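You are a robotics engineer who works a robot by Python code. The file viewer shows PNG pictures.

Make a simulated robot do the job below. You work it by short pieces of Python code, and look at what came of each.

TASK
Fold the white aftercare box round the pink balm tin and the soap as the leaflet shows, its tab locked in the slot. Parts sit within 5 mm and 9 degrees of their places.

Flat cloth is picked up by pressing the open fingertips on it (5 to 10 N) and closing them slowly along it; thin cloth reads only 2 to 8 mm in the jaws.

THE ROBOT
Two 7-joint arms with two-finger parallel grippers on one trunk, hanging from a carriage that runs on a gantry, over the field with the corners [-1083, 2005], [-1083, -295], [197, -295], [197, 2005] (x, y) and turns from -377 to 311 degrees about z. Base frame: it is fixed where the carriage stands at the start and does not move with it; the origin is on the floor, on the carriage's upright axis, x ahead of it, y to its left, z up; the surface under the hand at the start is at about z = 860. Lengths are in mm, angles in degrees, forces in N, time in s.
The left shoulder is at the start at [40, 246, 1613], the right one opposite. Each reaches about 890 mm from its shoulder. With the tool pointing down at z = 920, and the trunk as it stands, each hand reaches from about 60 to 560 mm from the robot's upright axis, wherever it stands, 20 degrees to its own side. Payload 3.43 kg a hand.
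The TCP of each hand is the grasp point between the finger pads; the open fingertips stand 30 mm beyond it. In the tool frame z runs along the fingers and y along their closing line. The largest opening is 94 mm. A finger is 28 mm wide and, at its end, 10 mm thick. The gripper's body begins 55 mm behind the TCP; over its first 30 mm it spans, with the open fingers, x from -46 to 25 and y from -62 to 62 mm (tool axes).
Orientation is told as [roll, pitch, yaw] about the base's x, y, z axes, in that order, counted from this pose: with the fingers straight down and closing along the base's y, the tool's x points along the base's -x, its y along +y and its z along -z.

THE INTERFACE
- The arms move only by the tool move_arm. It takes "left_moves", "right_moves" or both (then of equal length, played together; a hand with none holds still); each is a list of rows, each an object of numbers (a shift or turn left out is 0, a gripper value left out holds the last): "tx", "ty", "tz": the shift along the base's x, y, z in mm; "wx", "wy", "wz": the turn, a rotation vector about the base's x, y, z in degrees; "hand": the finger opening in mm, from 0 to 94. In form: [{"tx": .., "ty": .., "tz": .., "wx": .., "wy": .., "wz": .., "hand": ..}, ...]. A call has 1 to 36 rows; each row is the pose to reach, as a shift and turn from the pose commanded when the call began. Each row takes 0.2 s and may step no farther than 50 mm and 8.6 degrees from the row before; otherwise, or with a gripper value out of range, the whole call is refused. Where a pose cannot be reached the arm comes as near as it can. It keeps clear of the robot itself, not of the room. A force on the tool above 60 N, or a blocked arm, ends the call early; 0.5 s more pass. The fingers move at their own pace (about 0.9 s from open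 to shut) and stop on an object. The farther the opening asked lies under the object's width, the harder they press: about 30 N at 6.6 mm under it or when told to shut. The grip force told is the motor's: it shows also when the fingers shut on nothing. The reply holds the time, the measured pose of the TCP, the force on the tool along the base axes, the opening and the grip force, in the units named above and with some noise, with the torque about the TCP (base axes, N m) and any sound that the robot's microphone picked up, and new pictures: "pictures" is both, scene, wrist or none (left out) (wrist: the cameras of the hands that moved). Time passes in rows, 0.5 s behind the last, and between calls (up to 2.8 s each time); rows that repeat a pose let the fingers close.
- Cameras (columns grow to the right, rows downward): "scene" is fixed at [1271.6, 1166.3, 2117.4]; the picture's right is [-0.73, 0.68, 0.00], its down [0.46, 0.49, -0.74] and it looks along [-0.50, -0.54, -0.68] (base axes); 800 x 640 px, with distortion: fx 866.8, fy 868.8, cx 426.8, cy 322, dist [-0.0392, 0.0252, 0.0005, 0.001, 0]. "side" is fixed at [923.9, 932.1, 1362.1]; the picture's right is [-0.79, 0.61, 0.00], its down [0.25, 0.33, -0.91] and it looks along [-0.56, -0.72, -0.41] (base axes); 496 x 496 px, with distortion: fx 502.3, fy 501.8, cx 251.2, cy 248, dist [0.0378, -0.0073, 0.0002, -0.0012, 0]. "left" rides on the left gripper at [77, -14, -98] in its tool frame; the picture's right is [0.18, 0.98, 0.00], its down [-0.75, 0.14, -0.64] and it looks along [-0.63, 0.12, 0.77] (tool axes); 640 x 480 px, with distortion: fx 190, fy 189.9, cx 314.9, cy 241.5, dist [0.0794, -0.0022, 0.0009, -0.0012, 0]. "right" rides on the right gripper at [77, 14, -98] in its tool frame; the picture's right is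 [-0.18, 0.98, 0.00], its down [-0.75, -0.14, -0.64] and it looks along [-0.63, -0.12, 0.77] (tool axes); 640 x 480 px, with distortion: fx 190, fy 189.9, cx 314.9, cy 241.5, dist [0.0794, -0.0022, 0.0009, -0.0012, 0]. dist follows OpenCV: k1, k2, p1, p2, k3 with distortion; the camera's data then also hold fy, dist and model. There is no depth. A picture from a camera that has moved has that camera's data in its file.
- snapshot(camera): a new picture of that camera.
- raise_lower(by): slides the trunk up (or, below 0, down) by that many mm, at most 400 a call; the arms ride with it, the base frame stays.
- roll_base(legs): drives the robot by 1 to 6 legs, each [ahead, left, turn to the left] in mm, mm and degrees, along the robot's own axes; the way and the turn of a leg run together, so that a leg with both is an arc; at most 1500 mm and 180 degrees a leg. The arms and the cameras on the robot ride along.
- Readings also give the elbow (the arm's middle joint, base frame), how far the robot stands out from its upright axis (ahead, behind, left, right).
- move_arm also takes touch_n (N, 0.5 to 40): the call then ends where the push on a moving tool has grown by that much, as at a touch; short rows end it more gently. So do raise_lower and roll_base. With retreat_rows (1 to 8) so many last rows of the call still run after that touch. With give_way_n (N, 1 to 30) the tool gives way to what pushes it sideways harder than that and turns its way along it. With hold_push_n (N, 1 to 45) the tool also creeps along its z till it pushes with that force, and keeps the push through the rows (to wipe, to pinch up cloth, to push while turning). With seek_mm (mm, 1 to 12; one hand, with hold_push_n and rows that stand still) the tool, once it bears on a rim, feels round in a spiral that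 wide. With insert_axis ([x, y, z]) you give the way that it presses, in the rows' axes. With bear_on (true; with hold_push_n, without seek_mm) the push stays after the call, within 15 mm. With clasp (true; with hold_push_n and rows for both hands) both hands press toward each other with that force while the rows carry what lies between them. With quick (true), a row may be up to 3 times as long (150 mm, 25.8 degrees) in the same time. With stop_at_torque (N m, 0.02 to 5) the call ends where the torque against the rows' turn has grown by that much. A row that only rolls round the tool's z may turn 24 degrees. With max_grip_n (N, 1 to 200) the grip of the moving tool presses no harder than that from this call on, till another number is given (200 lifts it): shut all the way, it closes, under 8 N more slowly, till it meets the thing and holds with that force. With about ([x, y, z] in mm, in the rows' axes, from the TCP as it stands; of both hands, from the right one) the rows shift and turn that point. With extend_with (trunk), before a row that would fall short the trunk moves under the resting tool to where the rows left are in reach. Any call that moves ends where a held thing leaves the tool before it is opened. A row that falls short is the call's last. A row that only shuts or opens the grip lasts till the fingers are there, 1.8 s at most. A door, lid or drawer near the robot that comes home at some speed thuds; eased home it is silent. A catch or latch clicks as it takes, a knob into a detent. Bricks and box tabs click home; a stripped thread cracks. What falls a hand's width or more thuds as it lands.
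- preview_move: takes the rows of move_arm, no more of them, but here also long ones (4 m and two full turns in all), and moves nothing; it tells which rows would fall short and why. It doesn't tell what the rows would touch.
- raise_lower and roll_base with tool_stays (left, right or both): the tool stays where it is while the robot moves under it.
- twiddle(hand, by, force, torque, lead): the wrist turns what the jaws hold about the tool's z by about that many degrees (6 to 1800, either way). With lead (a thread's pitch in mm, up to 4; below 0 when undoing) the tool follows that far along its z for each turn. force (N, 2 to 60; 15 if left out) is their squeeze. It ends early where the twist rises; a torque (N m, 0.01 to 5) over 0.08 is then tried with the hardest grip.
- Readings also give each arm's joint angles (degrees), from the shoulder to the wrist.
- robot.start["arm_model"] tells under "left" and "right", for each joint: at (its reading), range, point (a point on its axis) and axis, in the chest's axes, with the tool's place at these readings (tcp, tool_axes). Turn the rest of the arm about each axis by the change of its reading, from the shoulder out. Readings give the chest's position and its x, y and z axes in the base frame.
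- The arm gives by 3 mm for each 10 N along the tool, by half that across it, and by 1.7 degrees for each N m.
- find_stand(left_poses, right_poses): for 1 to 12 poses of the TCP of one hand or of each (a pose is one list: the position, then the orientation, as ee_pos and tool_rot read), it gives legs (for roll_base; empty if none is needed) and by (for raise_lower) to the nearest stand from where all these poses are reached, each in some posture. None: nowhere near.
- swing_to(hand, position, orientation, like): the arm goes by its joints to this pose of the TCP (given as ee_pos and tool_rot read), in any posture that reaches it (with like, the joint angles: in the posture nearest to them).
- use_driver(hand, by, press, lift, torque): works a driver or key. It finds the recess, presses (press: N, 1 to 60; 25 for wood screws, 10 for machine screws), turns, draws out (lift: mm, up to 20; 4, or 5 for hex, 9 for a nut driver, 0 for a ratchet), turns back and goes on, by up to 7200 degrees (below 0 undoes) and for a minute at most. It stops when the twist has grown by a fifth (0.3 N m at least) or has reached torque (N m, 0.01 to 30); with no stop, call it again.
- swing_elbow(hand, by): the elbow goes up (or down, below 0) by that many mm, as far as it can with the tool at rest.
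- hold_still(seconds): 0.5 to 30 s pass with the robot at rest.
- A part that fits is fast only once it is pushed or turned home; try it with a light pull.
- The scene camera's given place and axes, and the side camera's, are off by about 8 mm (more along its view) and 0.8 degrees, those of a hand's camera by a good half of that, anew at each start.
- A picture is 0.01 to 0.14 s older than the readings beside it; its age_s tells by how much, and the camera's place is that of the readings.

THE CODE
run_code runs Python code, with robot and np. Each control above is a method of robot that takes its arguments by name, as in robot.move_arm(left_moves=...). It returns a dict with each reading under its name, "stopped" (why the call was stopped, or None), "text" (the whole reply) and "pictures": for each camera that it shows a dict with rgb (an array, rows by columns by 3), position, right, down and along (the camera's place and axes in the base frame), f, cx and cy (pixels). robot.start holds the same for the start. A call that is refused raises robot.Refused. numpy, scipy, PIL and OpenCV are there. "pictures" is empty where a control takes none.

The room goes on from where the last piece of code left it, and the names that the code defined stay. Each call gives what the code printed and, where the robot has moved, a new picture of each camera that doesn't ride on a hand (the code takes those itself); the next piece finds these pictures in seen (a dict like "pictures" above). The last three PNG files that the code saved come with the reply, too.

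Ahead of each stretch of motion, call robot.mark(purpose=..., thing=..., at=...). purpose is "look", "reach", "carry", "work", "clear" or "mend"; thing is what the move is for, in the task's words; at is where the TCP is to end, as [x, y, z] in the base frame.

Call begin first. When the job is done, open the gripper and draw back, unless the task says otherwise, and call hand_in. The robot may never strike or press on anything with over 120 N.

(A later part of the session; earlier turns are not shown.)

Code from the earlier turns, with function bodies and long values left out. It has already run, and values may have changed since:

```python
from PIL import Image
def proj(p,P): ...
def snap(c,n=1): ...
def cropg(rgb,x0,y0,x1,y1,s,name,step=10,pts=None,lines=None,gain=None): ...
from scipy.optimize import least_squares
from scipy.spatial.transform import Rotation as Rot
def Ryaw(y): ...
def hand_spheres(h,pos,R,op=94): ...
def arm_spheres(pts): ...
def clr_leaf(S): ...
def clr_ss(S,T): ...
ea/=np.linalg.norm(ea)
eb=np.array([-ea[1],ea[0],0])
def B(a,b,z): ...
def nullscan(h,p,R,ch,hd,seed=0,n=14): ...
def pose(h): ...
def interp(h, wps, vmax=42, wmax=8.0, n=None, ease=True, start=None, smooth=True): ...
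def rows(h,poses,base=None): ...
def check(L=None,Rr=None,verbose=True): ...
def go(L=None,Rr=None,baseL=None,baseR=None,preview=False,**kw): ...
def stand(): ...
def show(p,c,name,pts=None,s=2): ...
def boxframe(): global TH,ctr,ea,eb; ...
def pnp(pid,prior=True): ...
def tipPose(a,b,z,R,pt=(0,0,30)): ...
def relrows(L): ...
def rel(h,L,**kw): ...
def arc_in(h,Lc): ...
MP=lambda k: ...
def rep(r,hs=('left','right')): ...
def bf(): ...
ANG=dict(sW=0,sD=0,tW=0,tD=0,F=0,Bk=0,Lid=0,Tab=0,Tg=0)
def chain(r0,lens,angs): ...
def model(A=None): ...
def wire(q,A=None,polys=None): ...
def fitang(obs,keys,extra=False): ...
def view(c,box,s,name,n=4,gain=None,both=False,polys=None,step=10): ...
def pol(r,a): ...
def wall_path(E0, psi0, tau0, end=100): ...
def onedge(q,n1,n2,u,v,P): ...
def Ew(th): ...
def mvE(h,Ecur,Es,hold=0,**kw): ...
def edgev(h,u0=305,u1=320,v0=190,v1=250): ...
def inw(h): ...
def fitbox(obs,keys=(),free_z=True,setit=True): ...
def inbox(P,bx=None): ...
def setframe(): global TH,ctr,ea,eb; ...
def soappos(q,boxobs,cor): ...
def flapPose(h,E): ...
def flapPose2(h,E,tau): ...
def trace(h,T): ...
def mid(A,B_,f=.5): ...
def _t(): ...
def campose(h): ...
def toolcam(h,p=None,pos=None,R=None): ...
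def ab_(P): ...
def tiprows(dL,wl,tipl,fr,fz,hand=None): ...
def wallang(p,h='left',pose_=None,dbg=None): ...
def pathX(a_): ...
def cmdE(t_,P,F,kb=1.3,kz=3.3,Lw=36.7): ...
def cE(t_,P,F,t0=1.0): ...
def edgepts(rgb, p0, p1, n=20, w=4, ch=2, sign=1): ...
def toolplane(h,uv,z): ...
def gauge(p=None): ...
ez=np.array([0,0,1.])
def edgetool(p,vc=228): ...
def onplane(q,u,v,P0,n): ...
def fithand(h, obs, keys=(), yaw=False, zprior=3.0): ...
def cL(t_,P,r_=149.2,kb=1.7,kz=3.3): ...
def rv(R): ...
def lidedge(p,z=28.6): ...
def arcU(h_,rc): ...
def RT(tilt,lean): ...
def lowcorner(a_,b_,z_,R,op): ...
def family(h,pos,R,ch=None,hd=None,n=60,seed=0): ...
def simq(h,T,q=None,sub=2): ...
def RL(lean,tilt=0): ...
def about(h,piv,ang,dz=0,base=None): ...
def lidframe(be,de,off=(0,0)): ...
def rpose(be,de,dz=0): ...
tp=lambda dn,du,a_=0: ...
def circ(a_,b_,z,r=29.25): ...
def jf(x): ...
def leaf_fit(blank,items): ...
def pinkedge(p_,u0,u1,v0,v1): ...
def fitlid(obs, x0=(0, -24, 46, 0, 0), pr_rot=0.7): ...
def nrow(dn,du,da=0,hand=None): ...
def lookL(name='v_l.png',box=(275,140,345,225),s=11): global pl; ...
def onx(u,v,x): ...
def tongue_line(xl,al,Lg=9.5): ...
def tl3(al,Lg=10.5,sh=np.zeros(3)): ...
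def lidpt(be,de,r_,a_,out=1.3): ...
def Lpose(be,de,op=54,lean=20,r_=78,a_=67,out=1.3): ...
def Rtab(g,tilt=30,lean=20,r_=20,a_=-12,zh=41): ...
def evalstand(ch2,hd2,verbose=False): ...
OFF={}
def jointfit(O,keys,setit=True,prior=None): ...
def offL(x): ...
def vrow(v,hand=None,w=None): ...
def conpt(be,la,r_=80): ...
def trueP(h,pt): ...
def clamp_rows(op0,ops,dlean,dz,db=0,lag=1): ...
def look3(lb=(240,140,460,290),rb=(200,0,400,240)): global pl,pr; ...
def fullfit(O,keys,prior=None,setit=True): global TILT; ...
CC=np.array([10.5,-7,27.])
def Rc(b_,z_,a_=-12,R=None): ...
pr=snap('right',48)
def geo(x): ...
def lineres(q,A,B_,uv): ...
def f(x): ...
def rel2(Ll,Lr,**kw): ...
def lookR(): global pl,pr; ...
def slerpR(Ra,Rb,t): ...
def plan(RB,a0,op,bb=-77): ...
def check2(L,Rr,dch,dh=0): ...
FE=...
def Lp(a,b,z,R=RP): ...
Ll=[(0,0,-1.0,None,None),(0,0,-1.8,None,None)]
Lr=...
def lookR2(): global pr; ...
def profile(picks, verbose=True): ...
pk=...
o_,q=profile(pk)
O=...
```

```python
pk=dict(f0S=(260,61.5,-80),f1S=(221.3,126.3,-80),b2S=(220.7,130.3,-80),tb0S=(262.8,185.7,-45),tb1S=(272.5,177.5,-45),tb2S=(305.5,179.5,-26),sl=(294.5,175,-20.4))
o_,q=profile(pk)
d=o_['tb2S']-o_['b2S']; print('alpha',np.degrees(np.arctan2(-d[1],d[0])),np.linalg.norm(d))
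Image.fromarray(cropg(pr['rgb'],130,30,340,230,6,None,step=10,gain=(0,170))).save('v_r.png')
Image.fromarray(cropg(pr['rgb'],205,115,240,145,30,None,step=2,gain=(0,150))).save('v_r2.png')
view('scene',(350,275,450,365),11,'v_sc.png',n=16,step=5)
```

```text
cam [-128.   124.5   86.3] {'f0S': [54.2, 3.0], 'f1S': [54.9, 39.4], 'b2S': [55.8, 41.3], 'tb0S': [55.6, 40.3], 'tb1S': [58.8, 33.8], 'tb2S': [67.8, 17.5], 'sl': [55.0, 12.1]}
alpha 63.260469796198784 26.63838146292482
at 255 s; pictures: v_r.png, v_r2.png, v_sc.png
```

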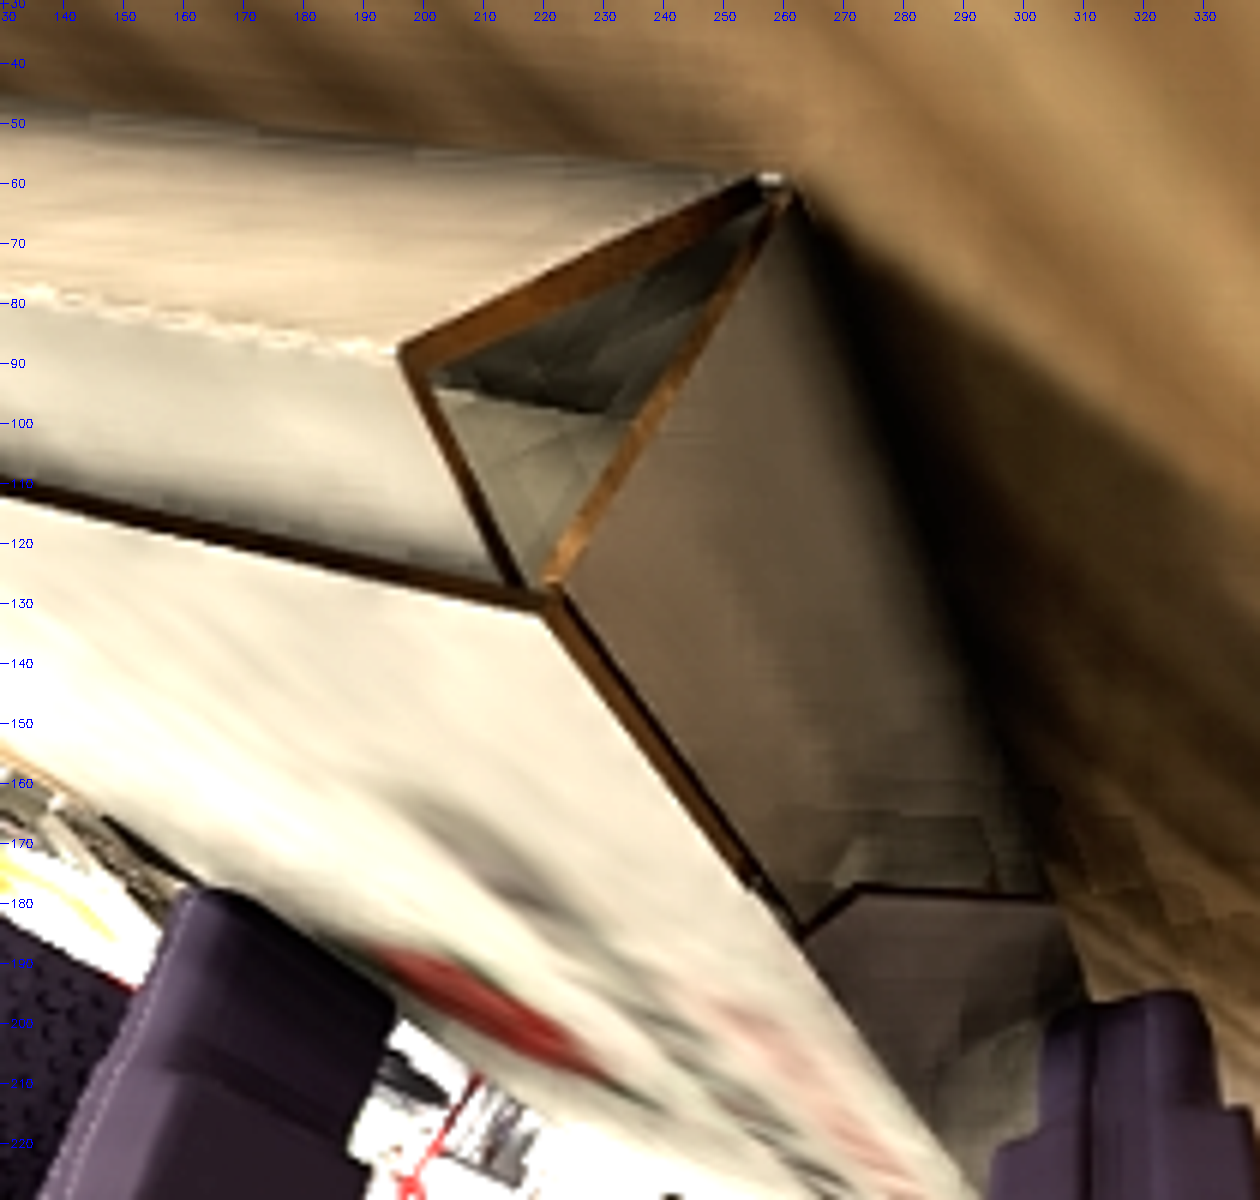

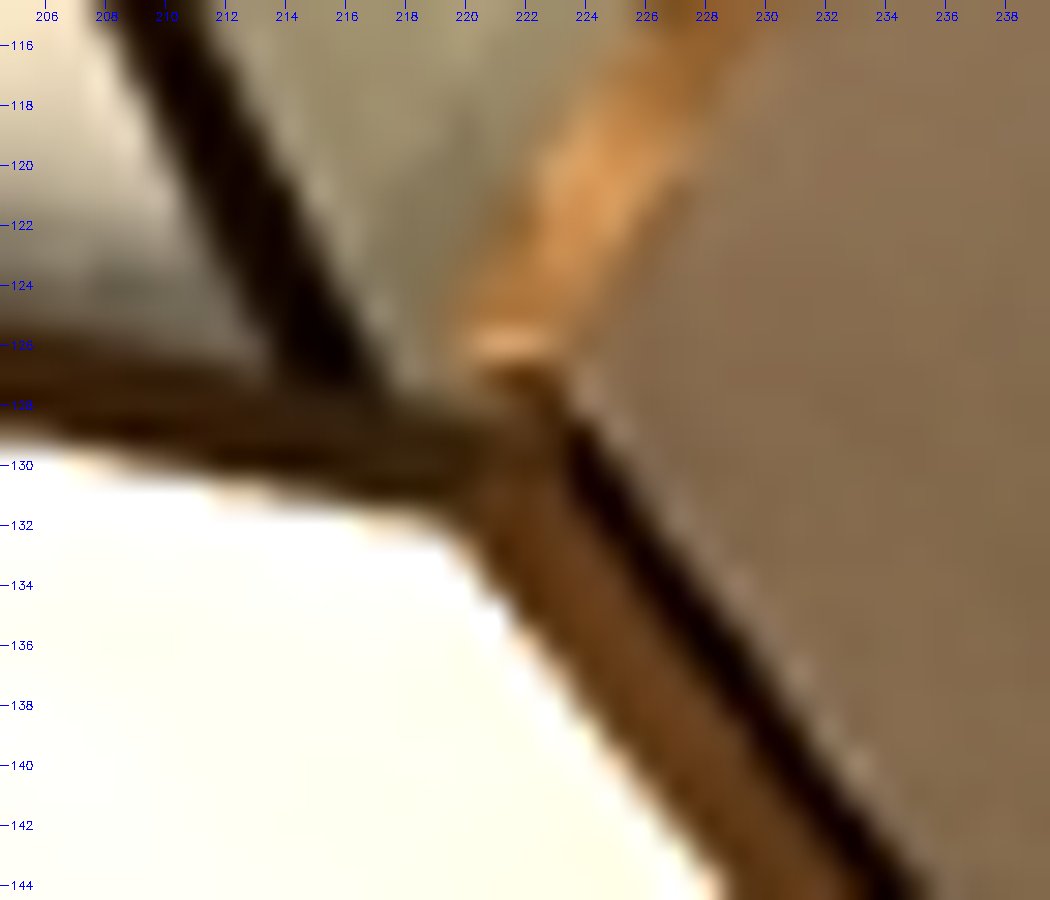

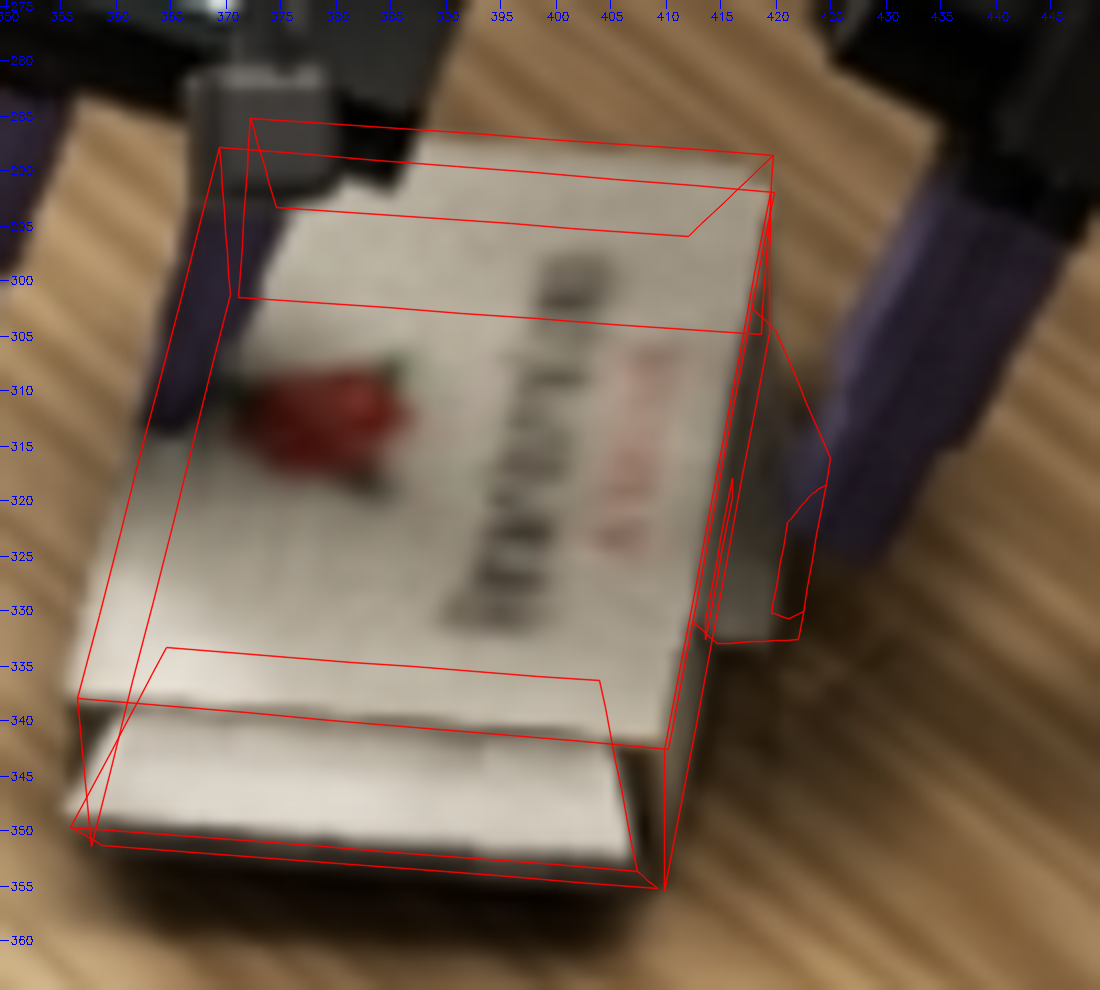

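```python
r=rel('right',[(0,-0.4,0.5,None,None),(0,-1.1,0.7,None,None),(0,-1.8,0.6,None,None),(0,-1.8,0.6,None,None),(0,-1.8,0.6,None,None)])
def lookR3():
    global pr
    pr=snap('right',32)
    Image.fromarray(cropg(pr['rgb'],250,150,330,210,16,None,step=5,gain=(0,110))).save('v_r.png')
    Image.fromarray(cropg(pr['rgb'],190,45,280,150,11,None,step=5,gain=(0,140))).save('v_r2.png')
    view('side',(205,235,255,300),14,'v_side.png',n=32,step=5,both=True,gain=(0,150))
lookR3()
```

```text
t 255.9 stopped: None
 left: pos[450.3  52.7 935.9] rot[18.1, 0.0, -139.4] tip_abz[ -8.2 -73.8  47.4] Fm_abz[-0.36 -2.19  8.8 ] T[0.09, 0.03, -0.02] open 31.5 grip 0.2 q[11, 3, -70, 66, -7, -49, -62]
 right: pos[347.6 163.2 906.6] rot[-31.2, -26.4, 53.6] tip_abz[ 0.1 73.7 23.6] Fm_abz[ 1.    3.32 -0.39] T[0.05, 0.05, -0.02] open 0.0 grip 22.9 q[-16, -2, -66, 56, 53, -17, -16]
at 256 s; pictures: scene, side, v_r.png, v_r2.png, v_side.png
```

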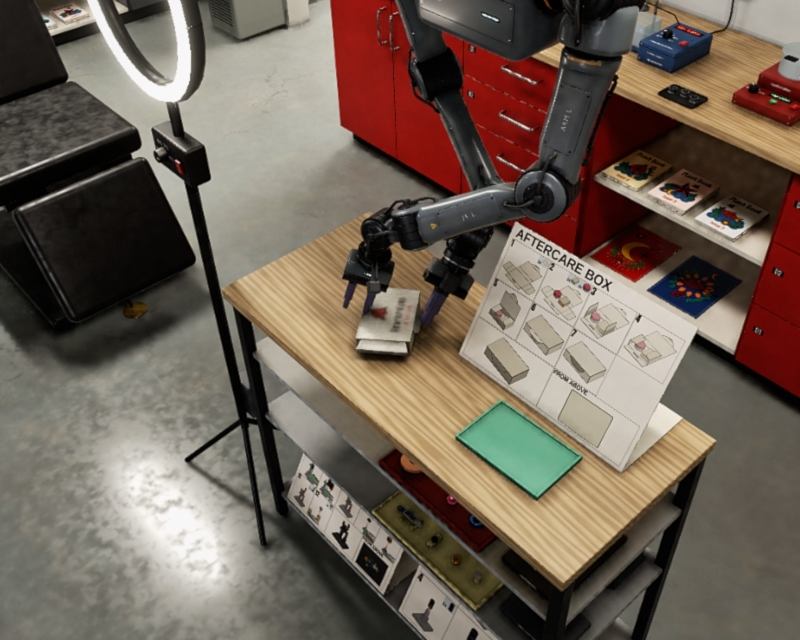

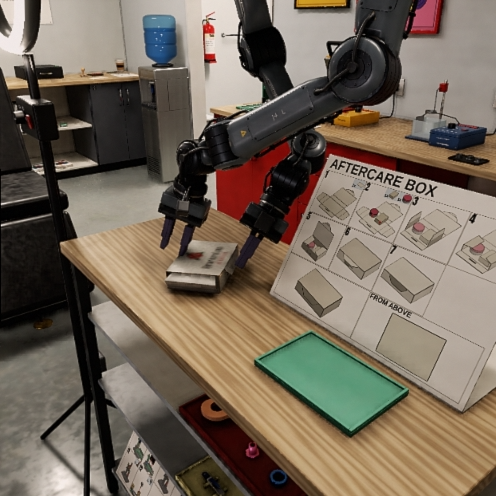

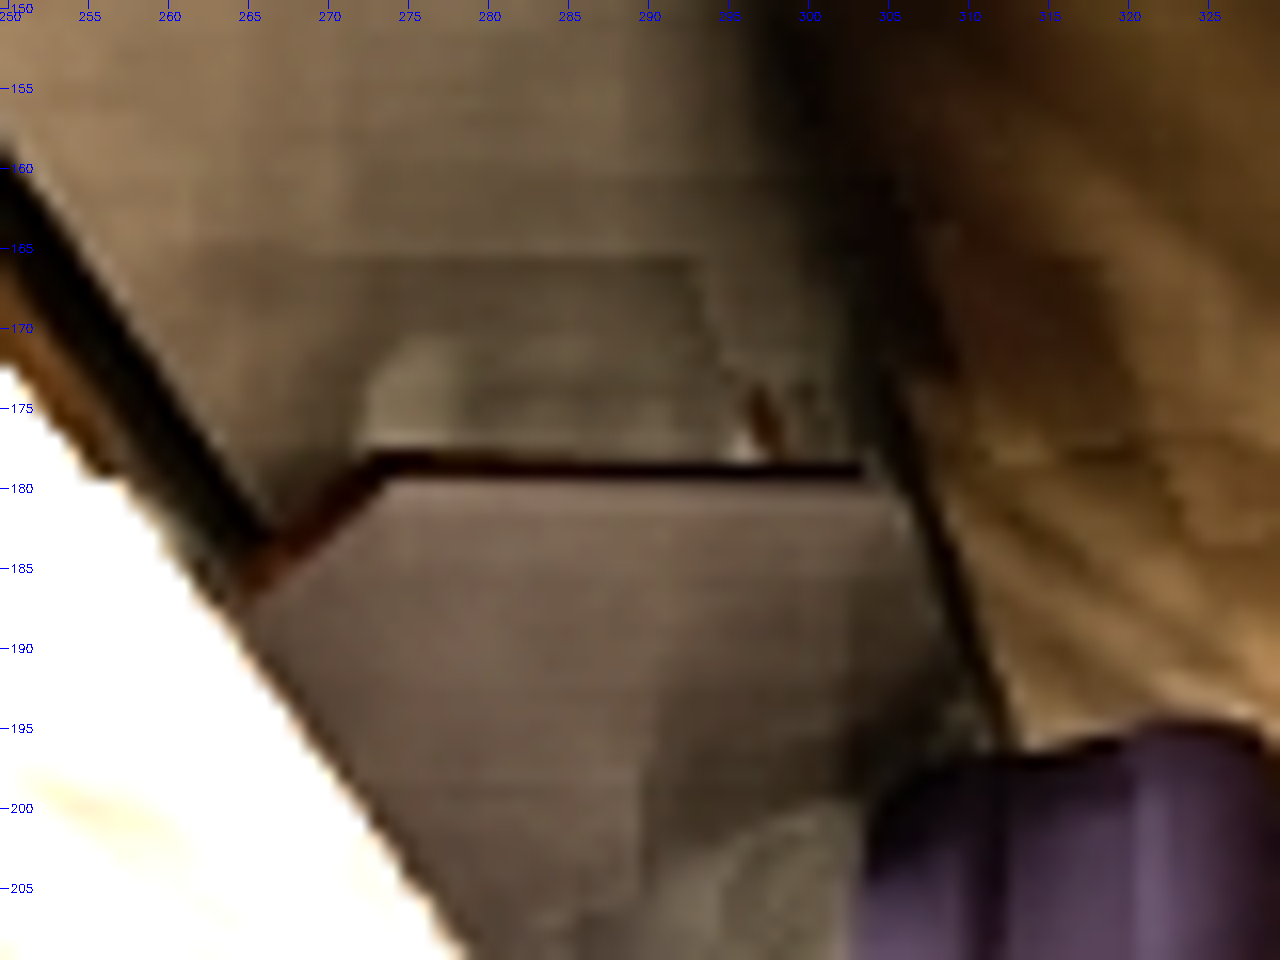

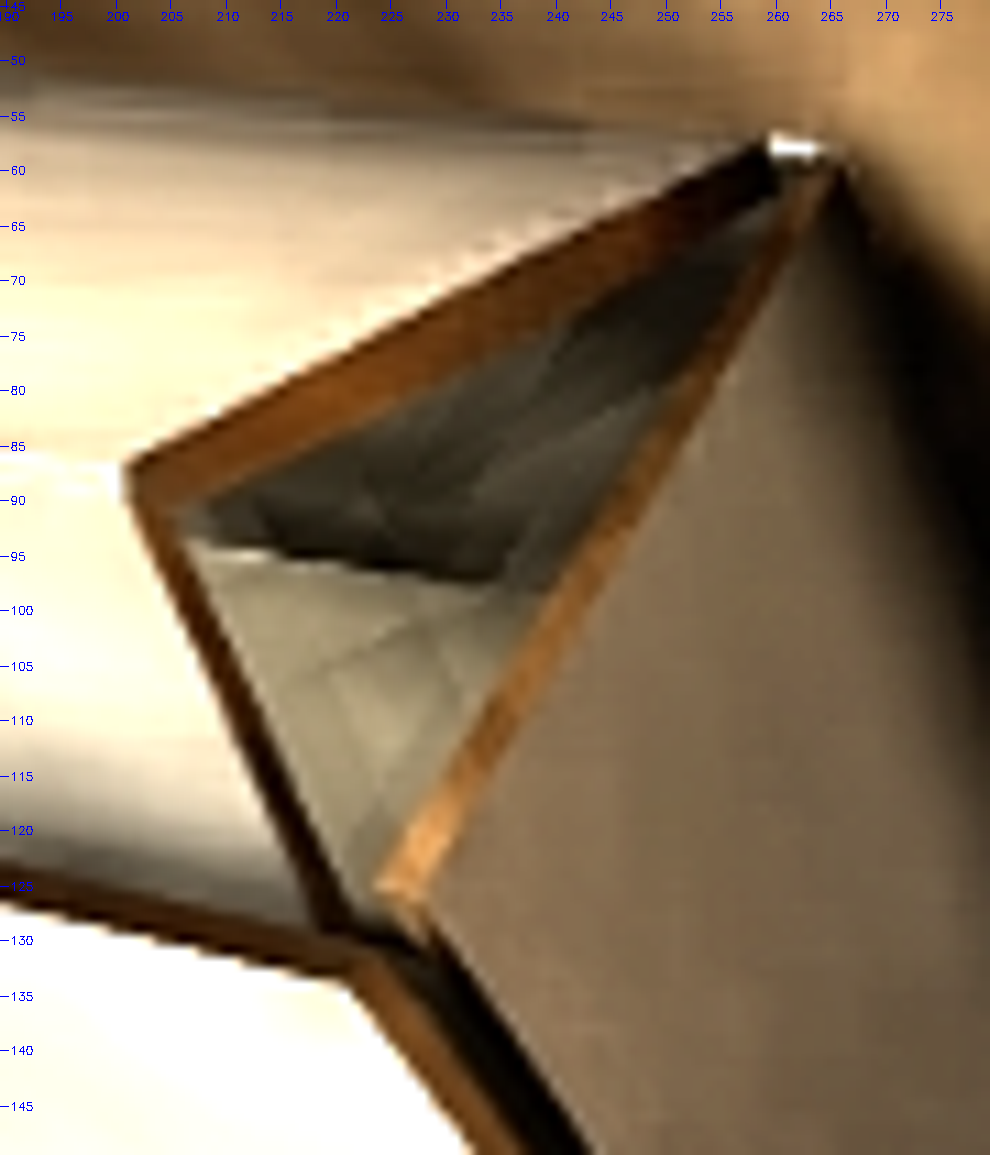

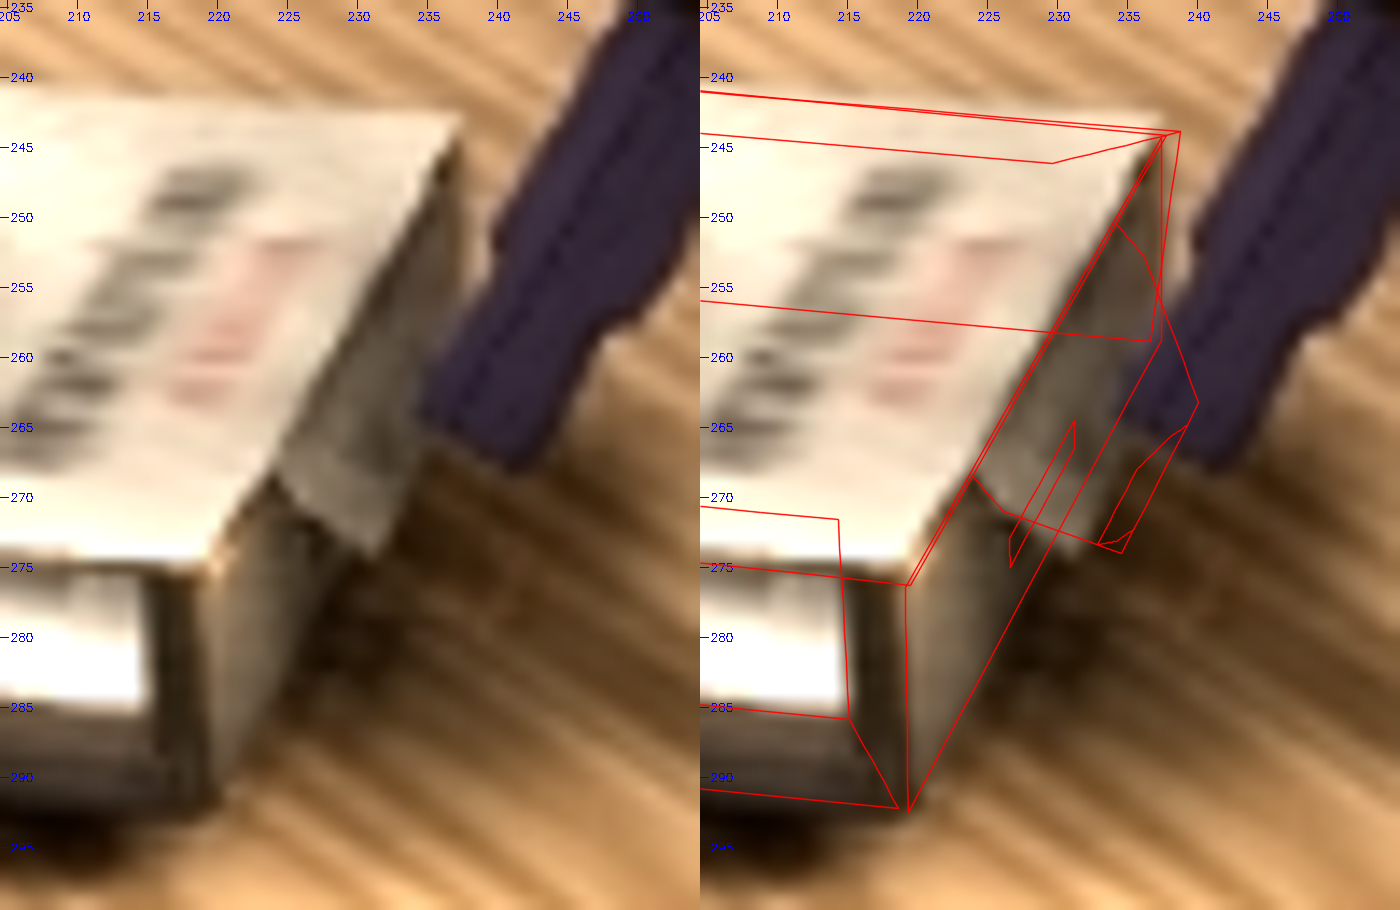

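```python
pk=dict(f0S=(264.3,60,-80),f1S=(225.5,125.7,-80),b2S=(222.3,132.3,-80),tb0S=(264.5,186.5,-45),tb1S=(273.3,178.5,-45),tb2S=(303.8,179,-26),sl=(297,174,-20.4))
o_,q=profile(pk)
d=o_['tb2S']-o_['b2S']; print('alpha',np.degrees(np.arctan2(-d[1],d[0])),np.linalg.norm(d))
```

```text
cam [-127.4  123.    85.8] {'f0S': [55.6, 3.3], 'f1S': [56.1, 39.3], 'b2S': [56.6, 42.5], 'tb0S': [55.9, 40.9], 'tb1S': [58.6, 34.7], 'tb2S': [65.3, 18.0], 'sl': [55.5, 11.4]}
alpha 70.3197264319014 26.090453316171292
at 256 s; pictures: none, as the robot has not moved
```

```python
robot.mark(purpose='work',thing='push the tab\'s tongue into the slot',at=(pose('right')[0]-8*eb-3*ez).round().tolist())
r=rel('right',[(0,-0.8,-0.3,None,None),(0,-1.8,-0.65,None,None),(0,-2.9,-1.1,None,None),(0,-2.9,-1.1,None,None),(0,-2.9,-1.1,None,None),(0,-2.9,-1.1,None,None)])
lookR3()
```

```text
t 257.2 stopped: None
 left: pos[451.1  51.8 935.8] rot[18.1, 0.0, -139.4] tip_abz[ -8.2 -75.   47.3] Fm_abz[-0.03 -2.67  9.1 ] T[0.06, 0.04, 0.01] open 31.5 grip 0.1 q[11, 3, -70, 66, -7, -49, -62]
 right: pos[349.  160.  907.1] rot[-31.1, -26.4, 53.6] tip_abz[-0.9 70.4 24.1] Fm_abz[ 0.93  3.15 -0.97] T[0.1, 0.08, 0.01] open 0.0 grip 23.1 q[-16, -2, -66, 56, 53, -17, -16]
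at 257 s; pictures: scene, side, v_r.png, v_r2.png, v_side.png
```

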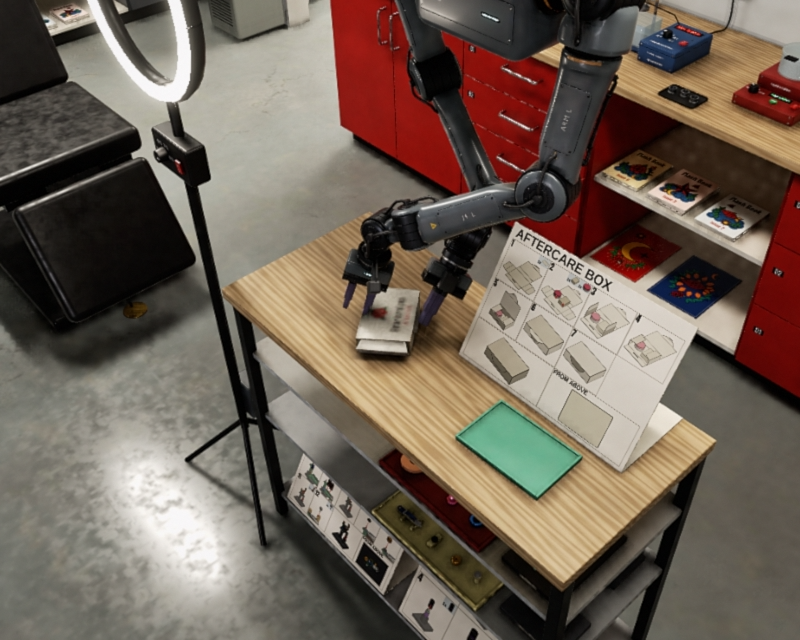

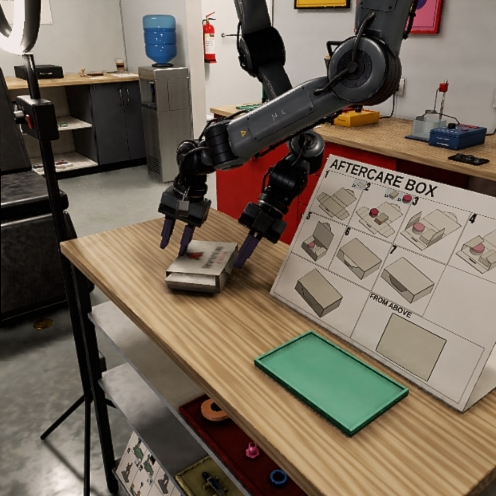

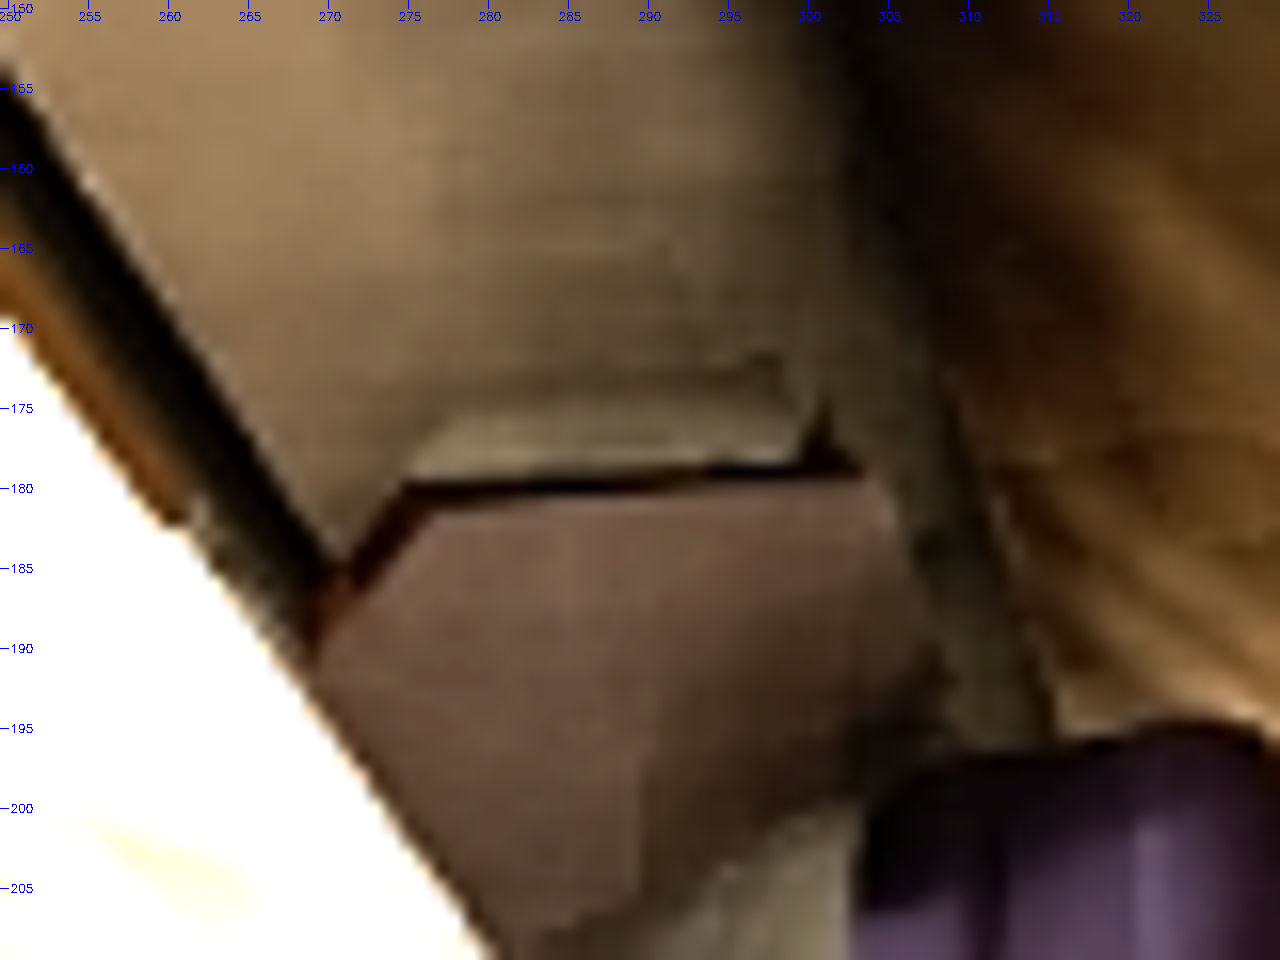

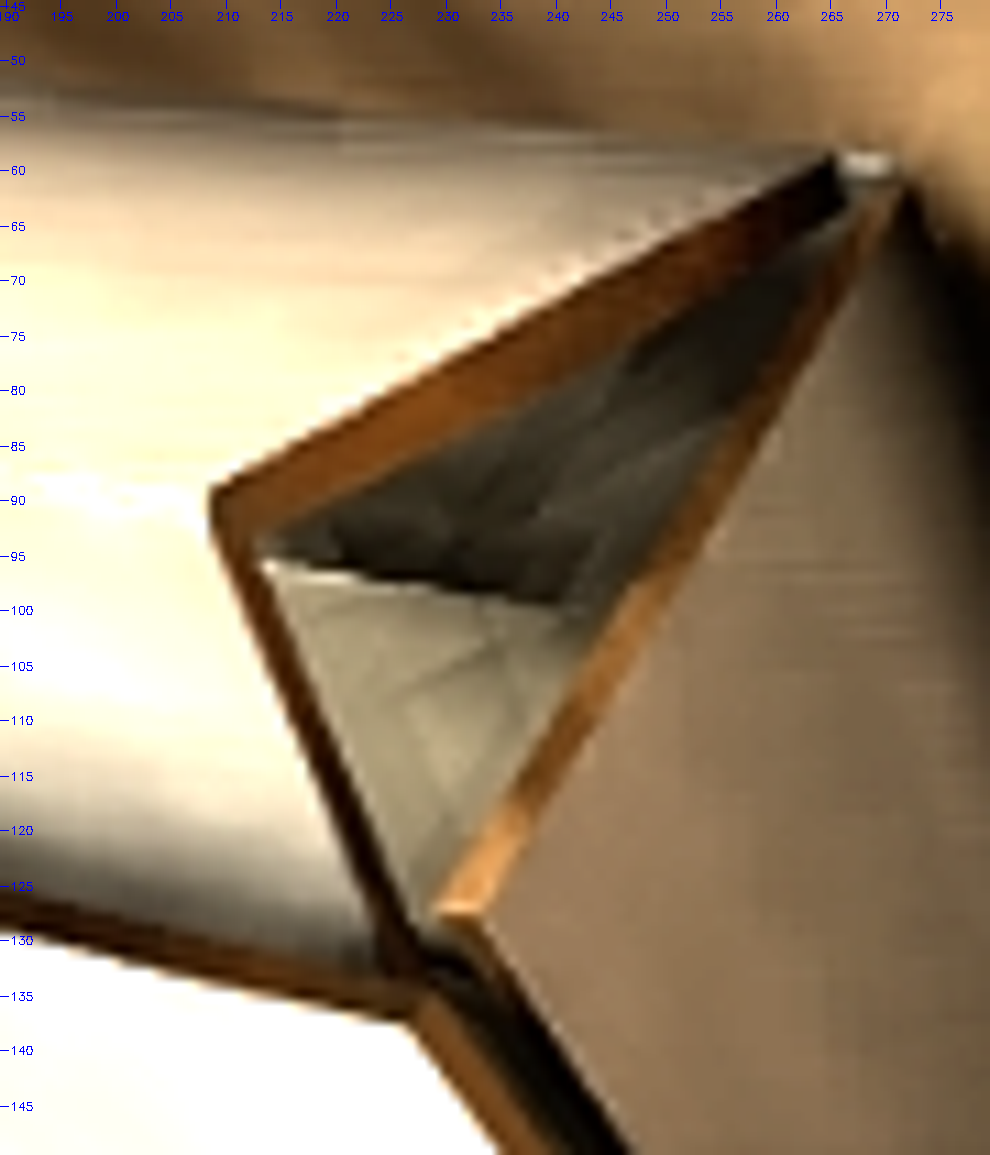

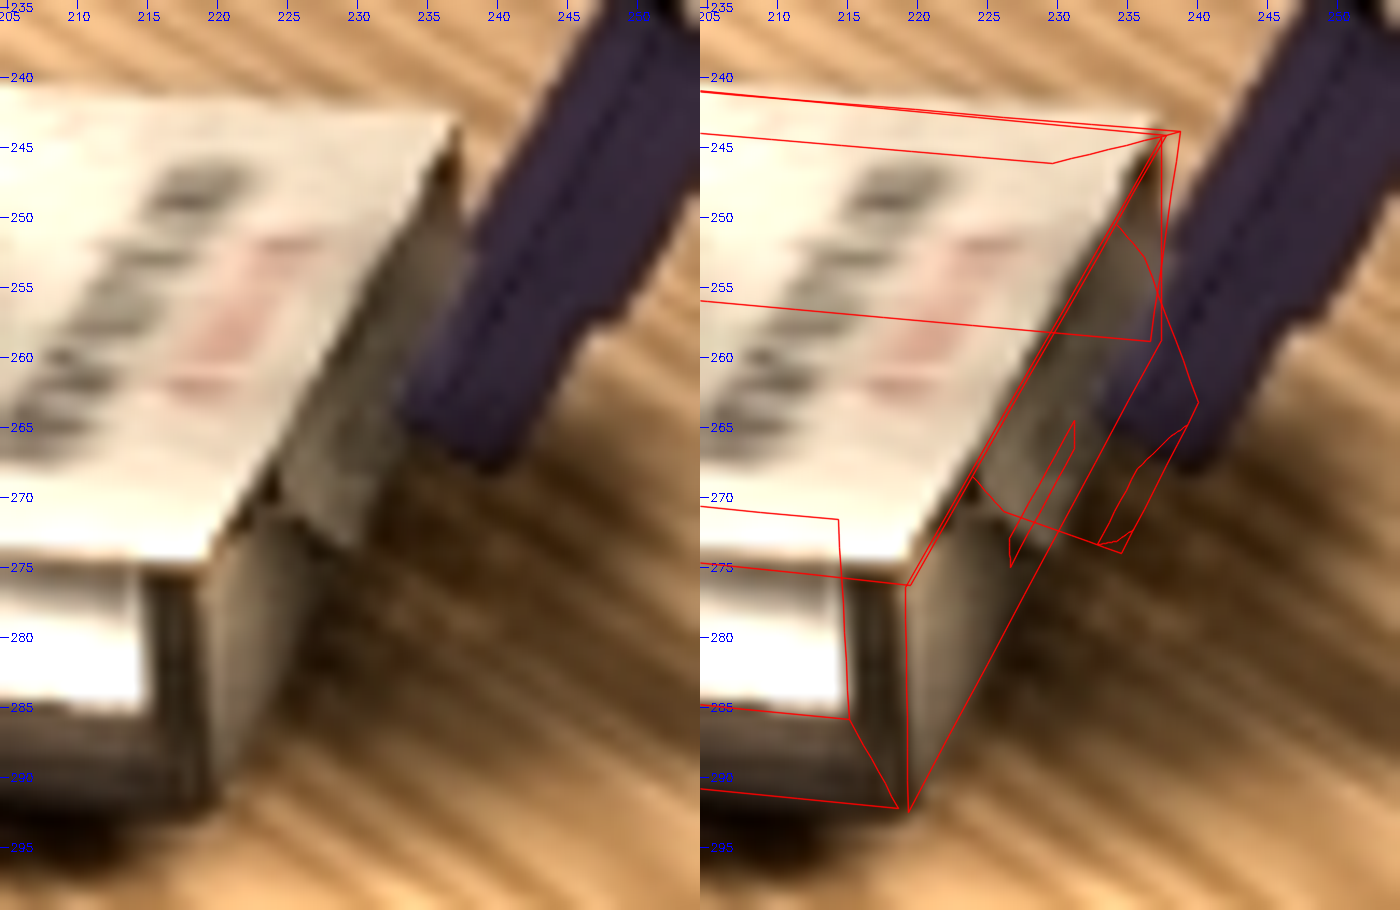

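```python
pk=dict(f0S=(270.3,61.5,-80),f1S=(231.2,127.7,-80),b2S=(228,135.5,-80),tb0S=(269,189.5,-45),tb1S=(275.7,180.5,-45),tb2S=(303.3,179,-26),sl=(301,175,-20.4))
o_,q=profile(pk)
d=o_['tb2S']-o_['b2S']; print('alpha',np.degrees(np.arctan2(-d[1],d[0])),np.linalg.norm(d))
```

```text
cam [-128.4  119.5   86.4] {'f0S': [54.2, 2.7], 'f1S': [54.4, 39.2], 'b2S': [55.1, 43.0], 'tb0S': [55.3, 41.9], 'tb1S': [56.5, 35.4], 'tb2S': [61.1, 17.8], 'sl': [54.9, 11.3]}
alpha 76.4713261630706 25.89810186470837
at 257 s; pictures: none, as the robot has not moved
```

```python
def PB(a,b,z): return B(a,b,z)
E=o_['tb2S']
lines=[]
for nm,tipbz in(('in',E+10.5*np.array([-0.97,-0.23])),('down',np.array([55.6,E[1]-np.sqrt(10.5**2-5.5**2)]))):
    pts=[PB(-18,*E),PB(-18,*(E+(tipbz-E)*.4)),PB(-13,*tipbz),PB(13,*tipbz)]
    print(nm,[proj(q,p).round(1).tolist() for p in pts])
print('tab end',[proj(q,PB(a,*E)).round(1).tolist() for a in(-26,-18,0)])
print('wall foot',[proj(q,PB(a,54.9,2.0)).round(1).tolist() for a in(-26,-18,0)])
p64=snap('right',64)
Image.fromarray(cropg(p64['rgb'],285,165,325,205,28,None,step=2,gain=(0,70))).save('v_r.png')
```

```text
in [[306.1, 186.4], [301.6, 184.1], [296.8, 185.0], [305.1, 203.4]]
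down [[306.1, 186.4], [305.3, 181.7], [305.6, 179.2], [312.6, 198.5]]
tab end [[303.3, 179.0], [306.1, 186.4], [311.4, 200.3]]
wall foot [[304.1, 158.8], [306.7, 167.0], [311.8, 182.6]]
at 257 s; pictures: v_r.png
```

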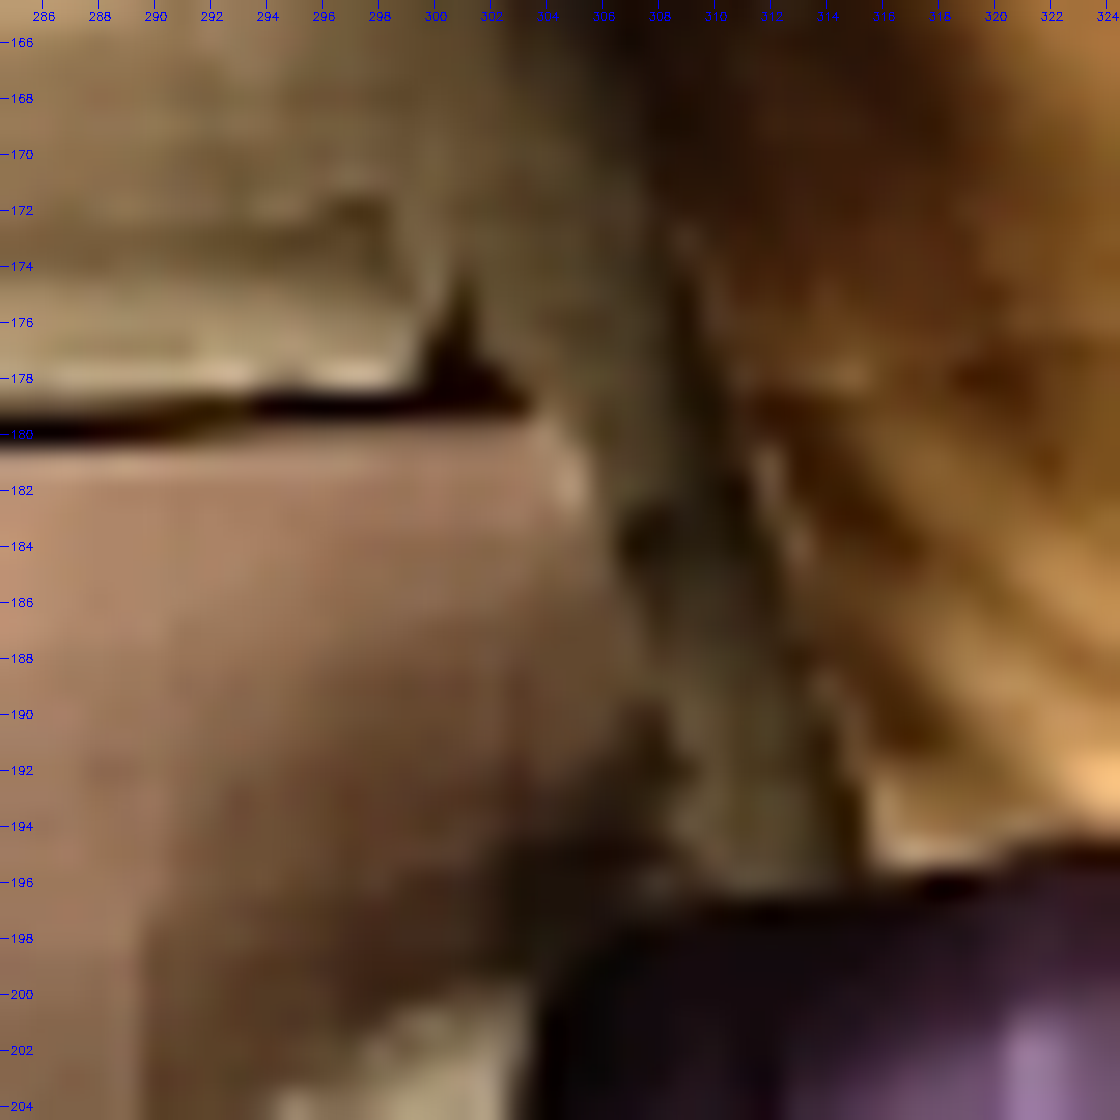

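```python
r=rel('right',[(0,-0.6,-0.7,None,None),(0,-1.5,-1.4,None,None),(0,-2.6,-2.0,None,None),(0,-3.7,-2.5,None,None),(0,-4.7,-2.8,None,None),(0,-4.7,-2.8,None,None),(0,-4.7,-2.8,None,None)])
print(r['text'][-400:])
lookR3()
```

```text
t 258.7 stopped: None
 left: pos[451.   51.9 935.6] rot[18.1, 0.0, -139.4] tip_abz[ -8.2 -74.8  47.1] Fm_abz[-0.3  -3.08  8.87] T[0.02, 0.02, 0.0] open 31.5 grip 0.2 q[11, 3, -70, 66, -7, -49, -62]
 right: pos[351.6 157.5 903.7] rot[-31.0, -26.3, 53.6] tip_abz[-0.6 66.9 20.6] Fm_abz[0.99 5.48 1.76] T[0.08, 0.07, -0.01] open 0.0 grip 22.6 q[-16, -2, -65, 56, 52, -17, -16]
['heard: click']
1.8, -65.2, 55.8, 52.1, -16.7, -15.6]
right_elbow: [130.5, -56.4, 1290.5]
right joints allow a turn about the tool's z of: [60.0, -290.0]
trunk travel left (down, up): [-773.0, 8.0]
robot x, y, heading: [165.3, 153.6, 0.4]
stands out: [336.0, 111.0, 315.0, 311.0]
chest position: [165.0, 150.4, 1619.9]
chest axes: [[1.0, 0.0083, 0.0001], [-0.0083, 1.0, 0.0003], [-0.0001, -0.0003, 1.0]]
heard: click
at 259 s; pictures: scene, side, v_r.png, v_r2.png, v_side.png
```

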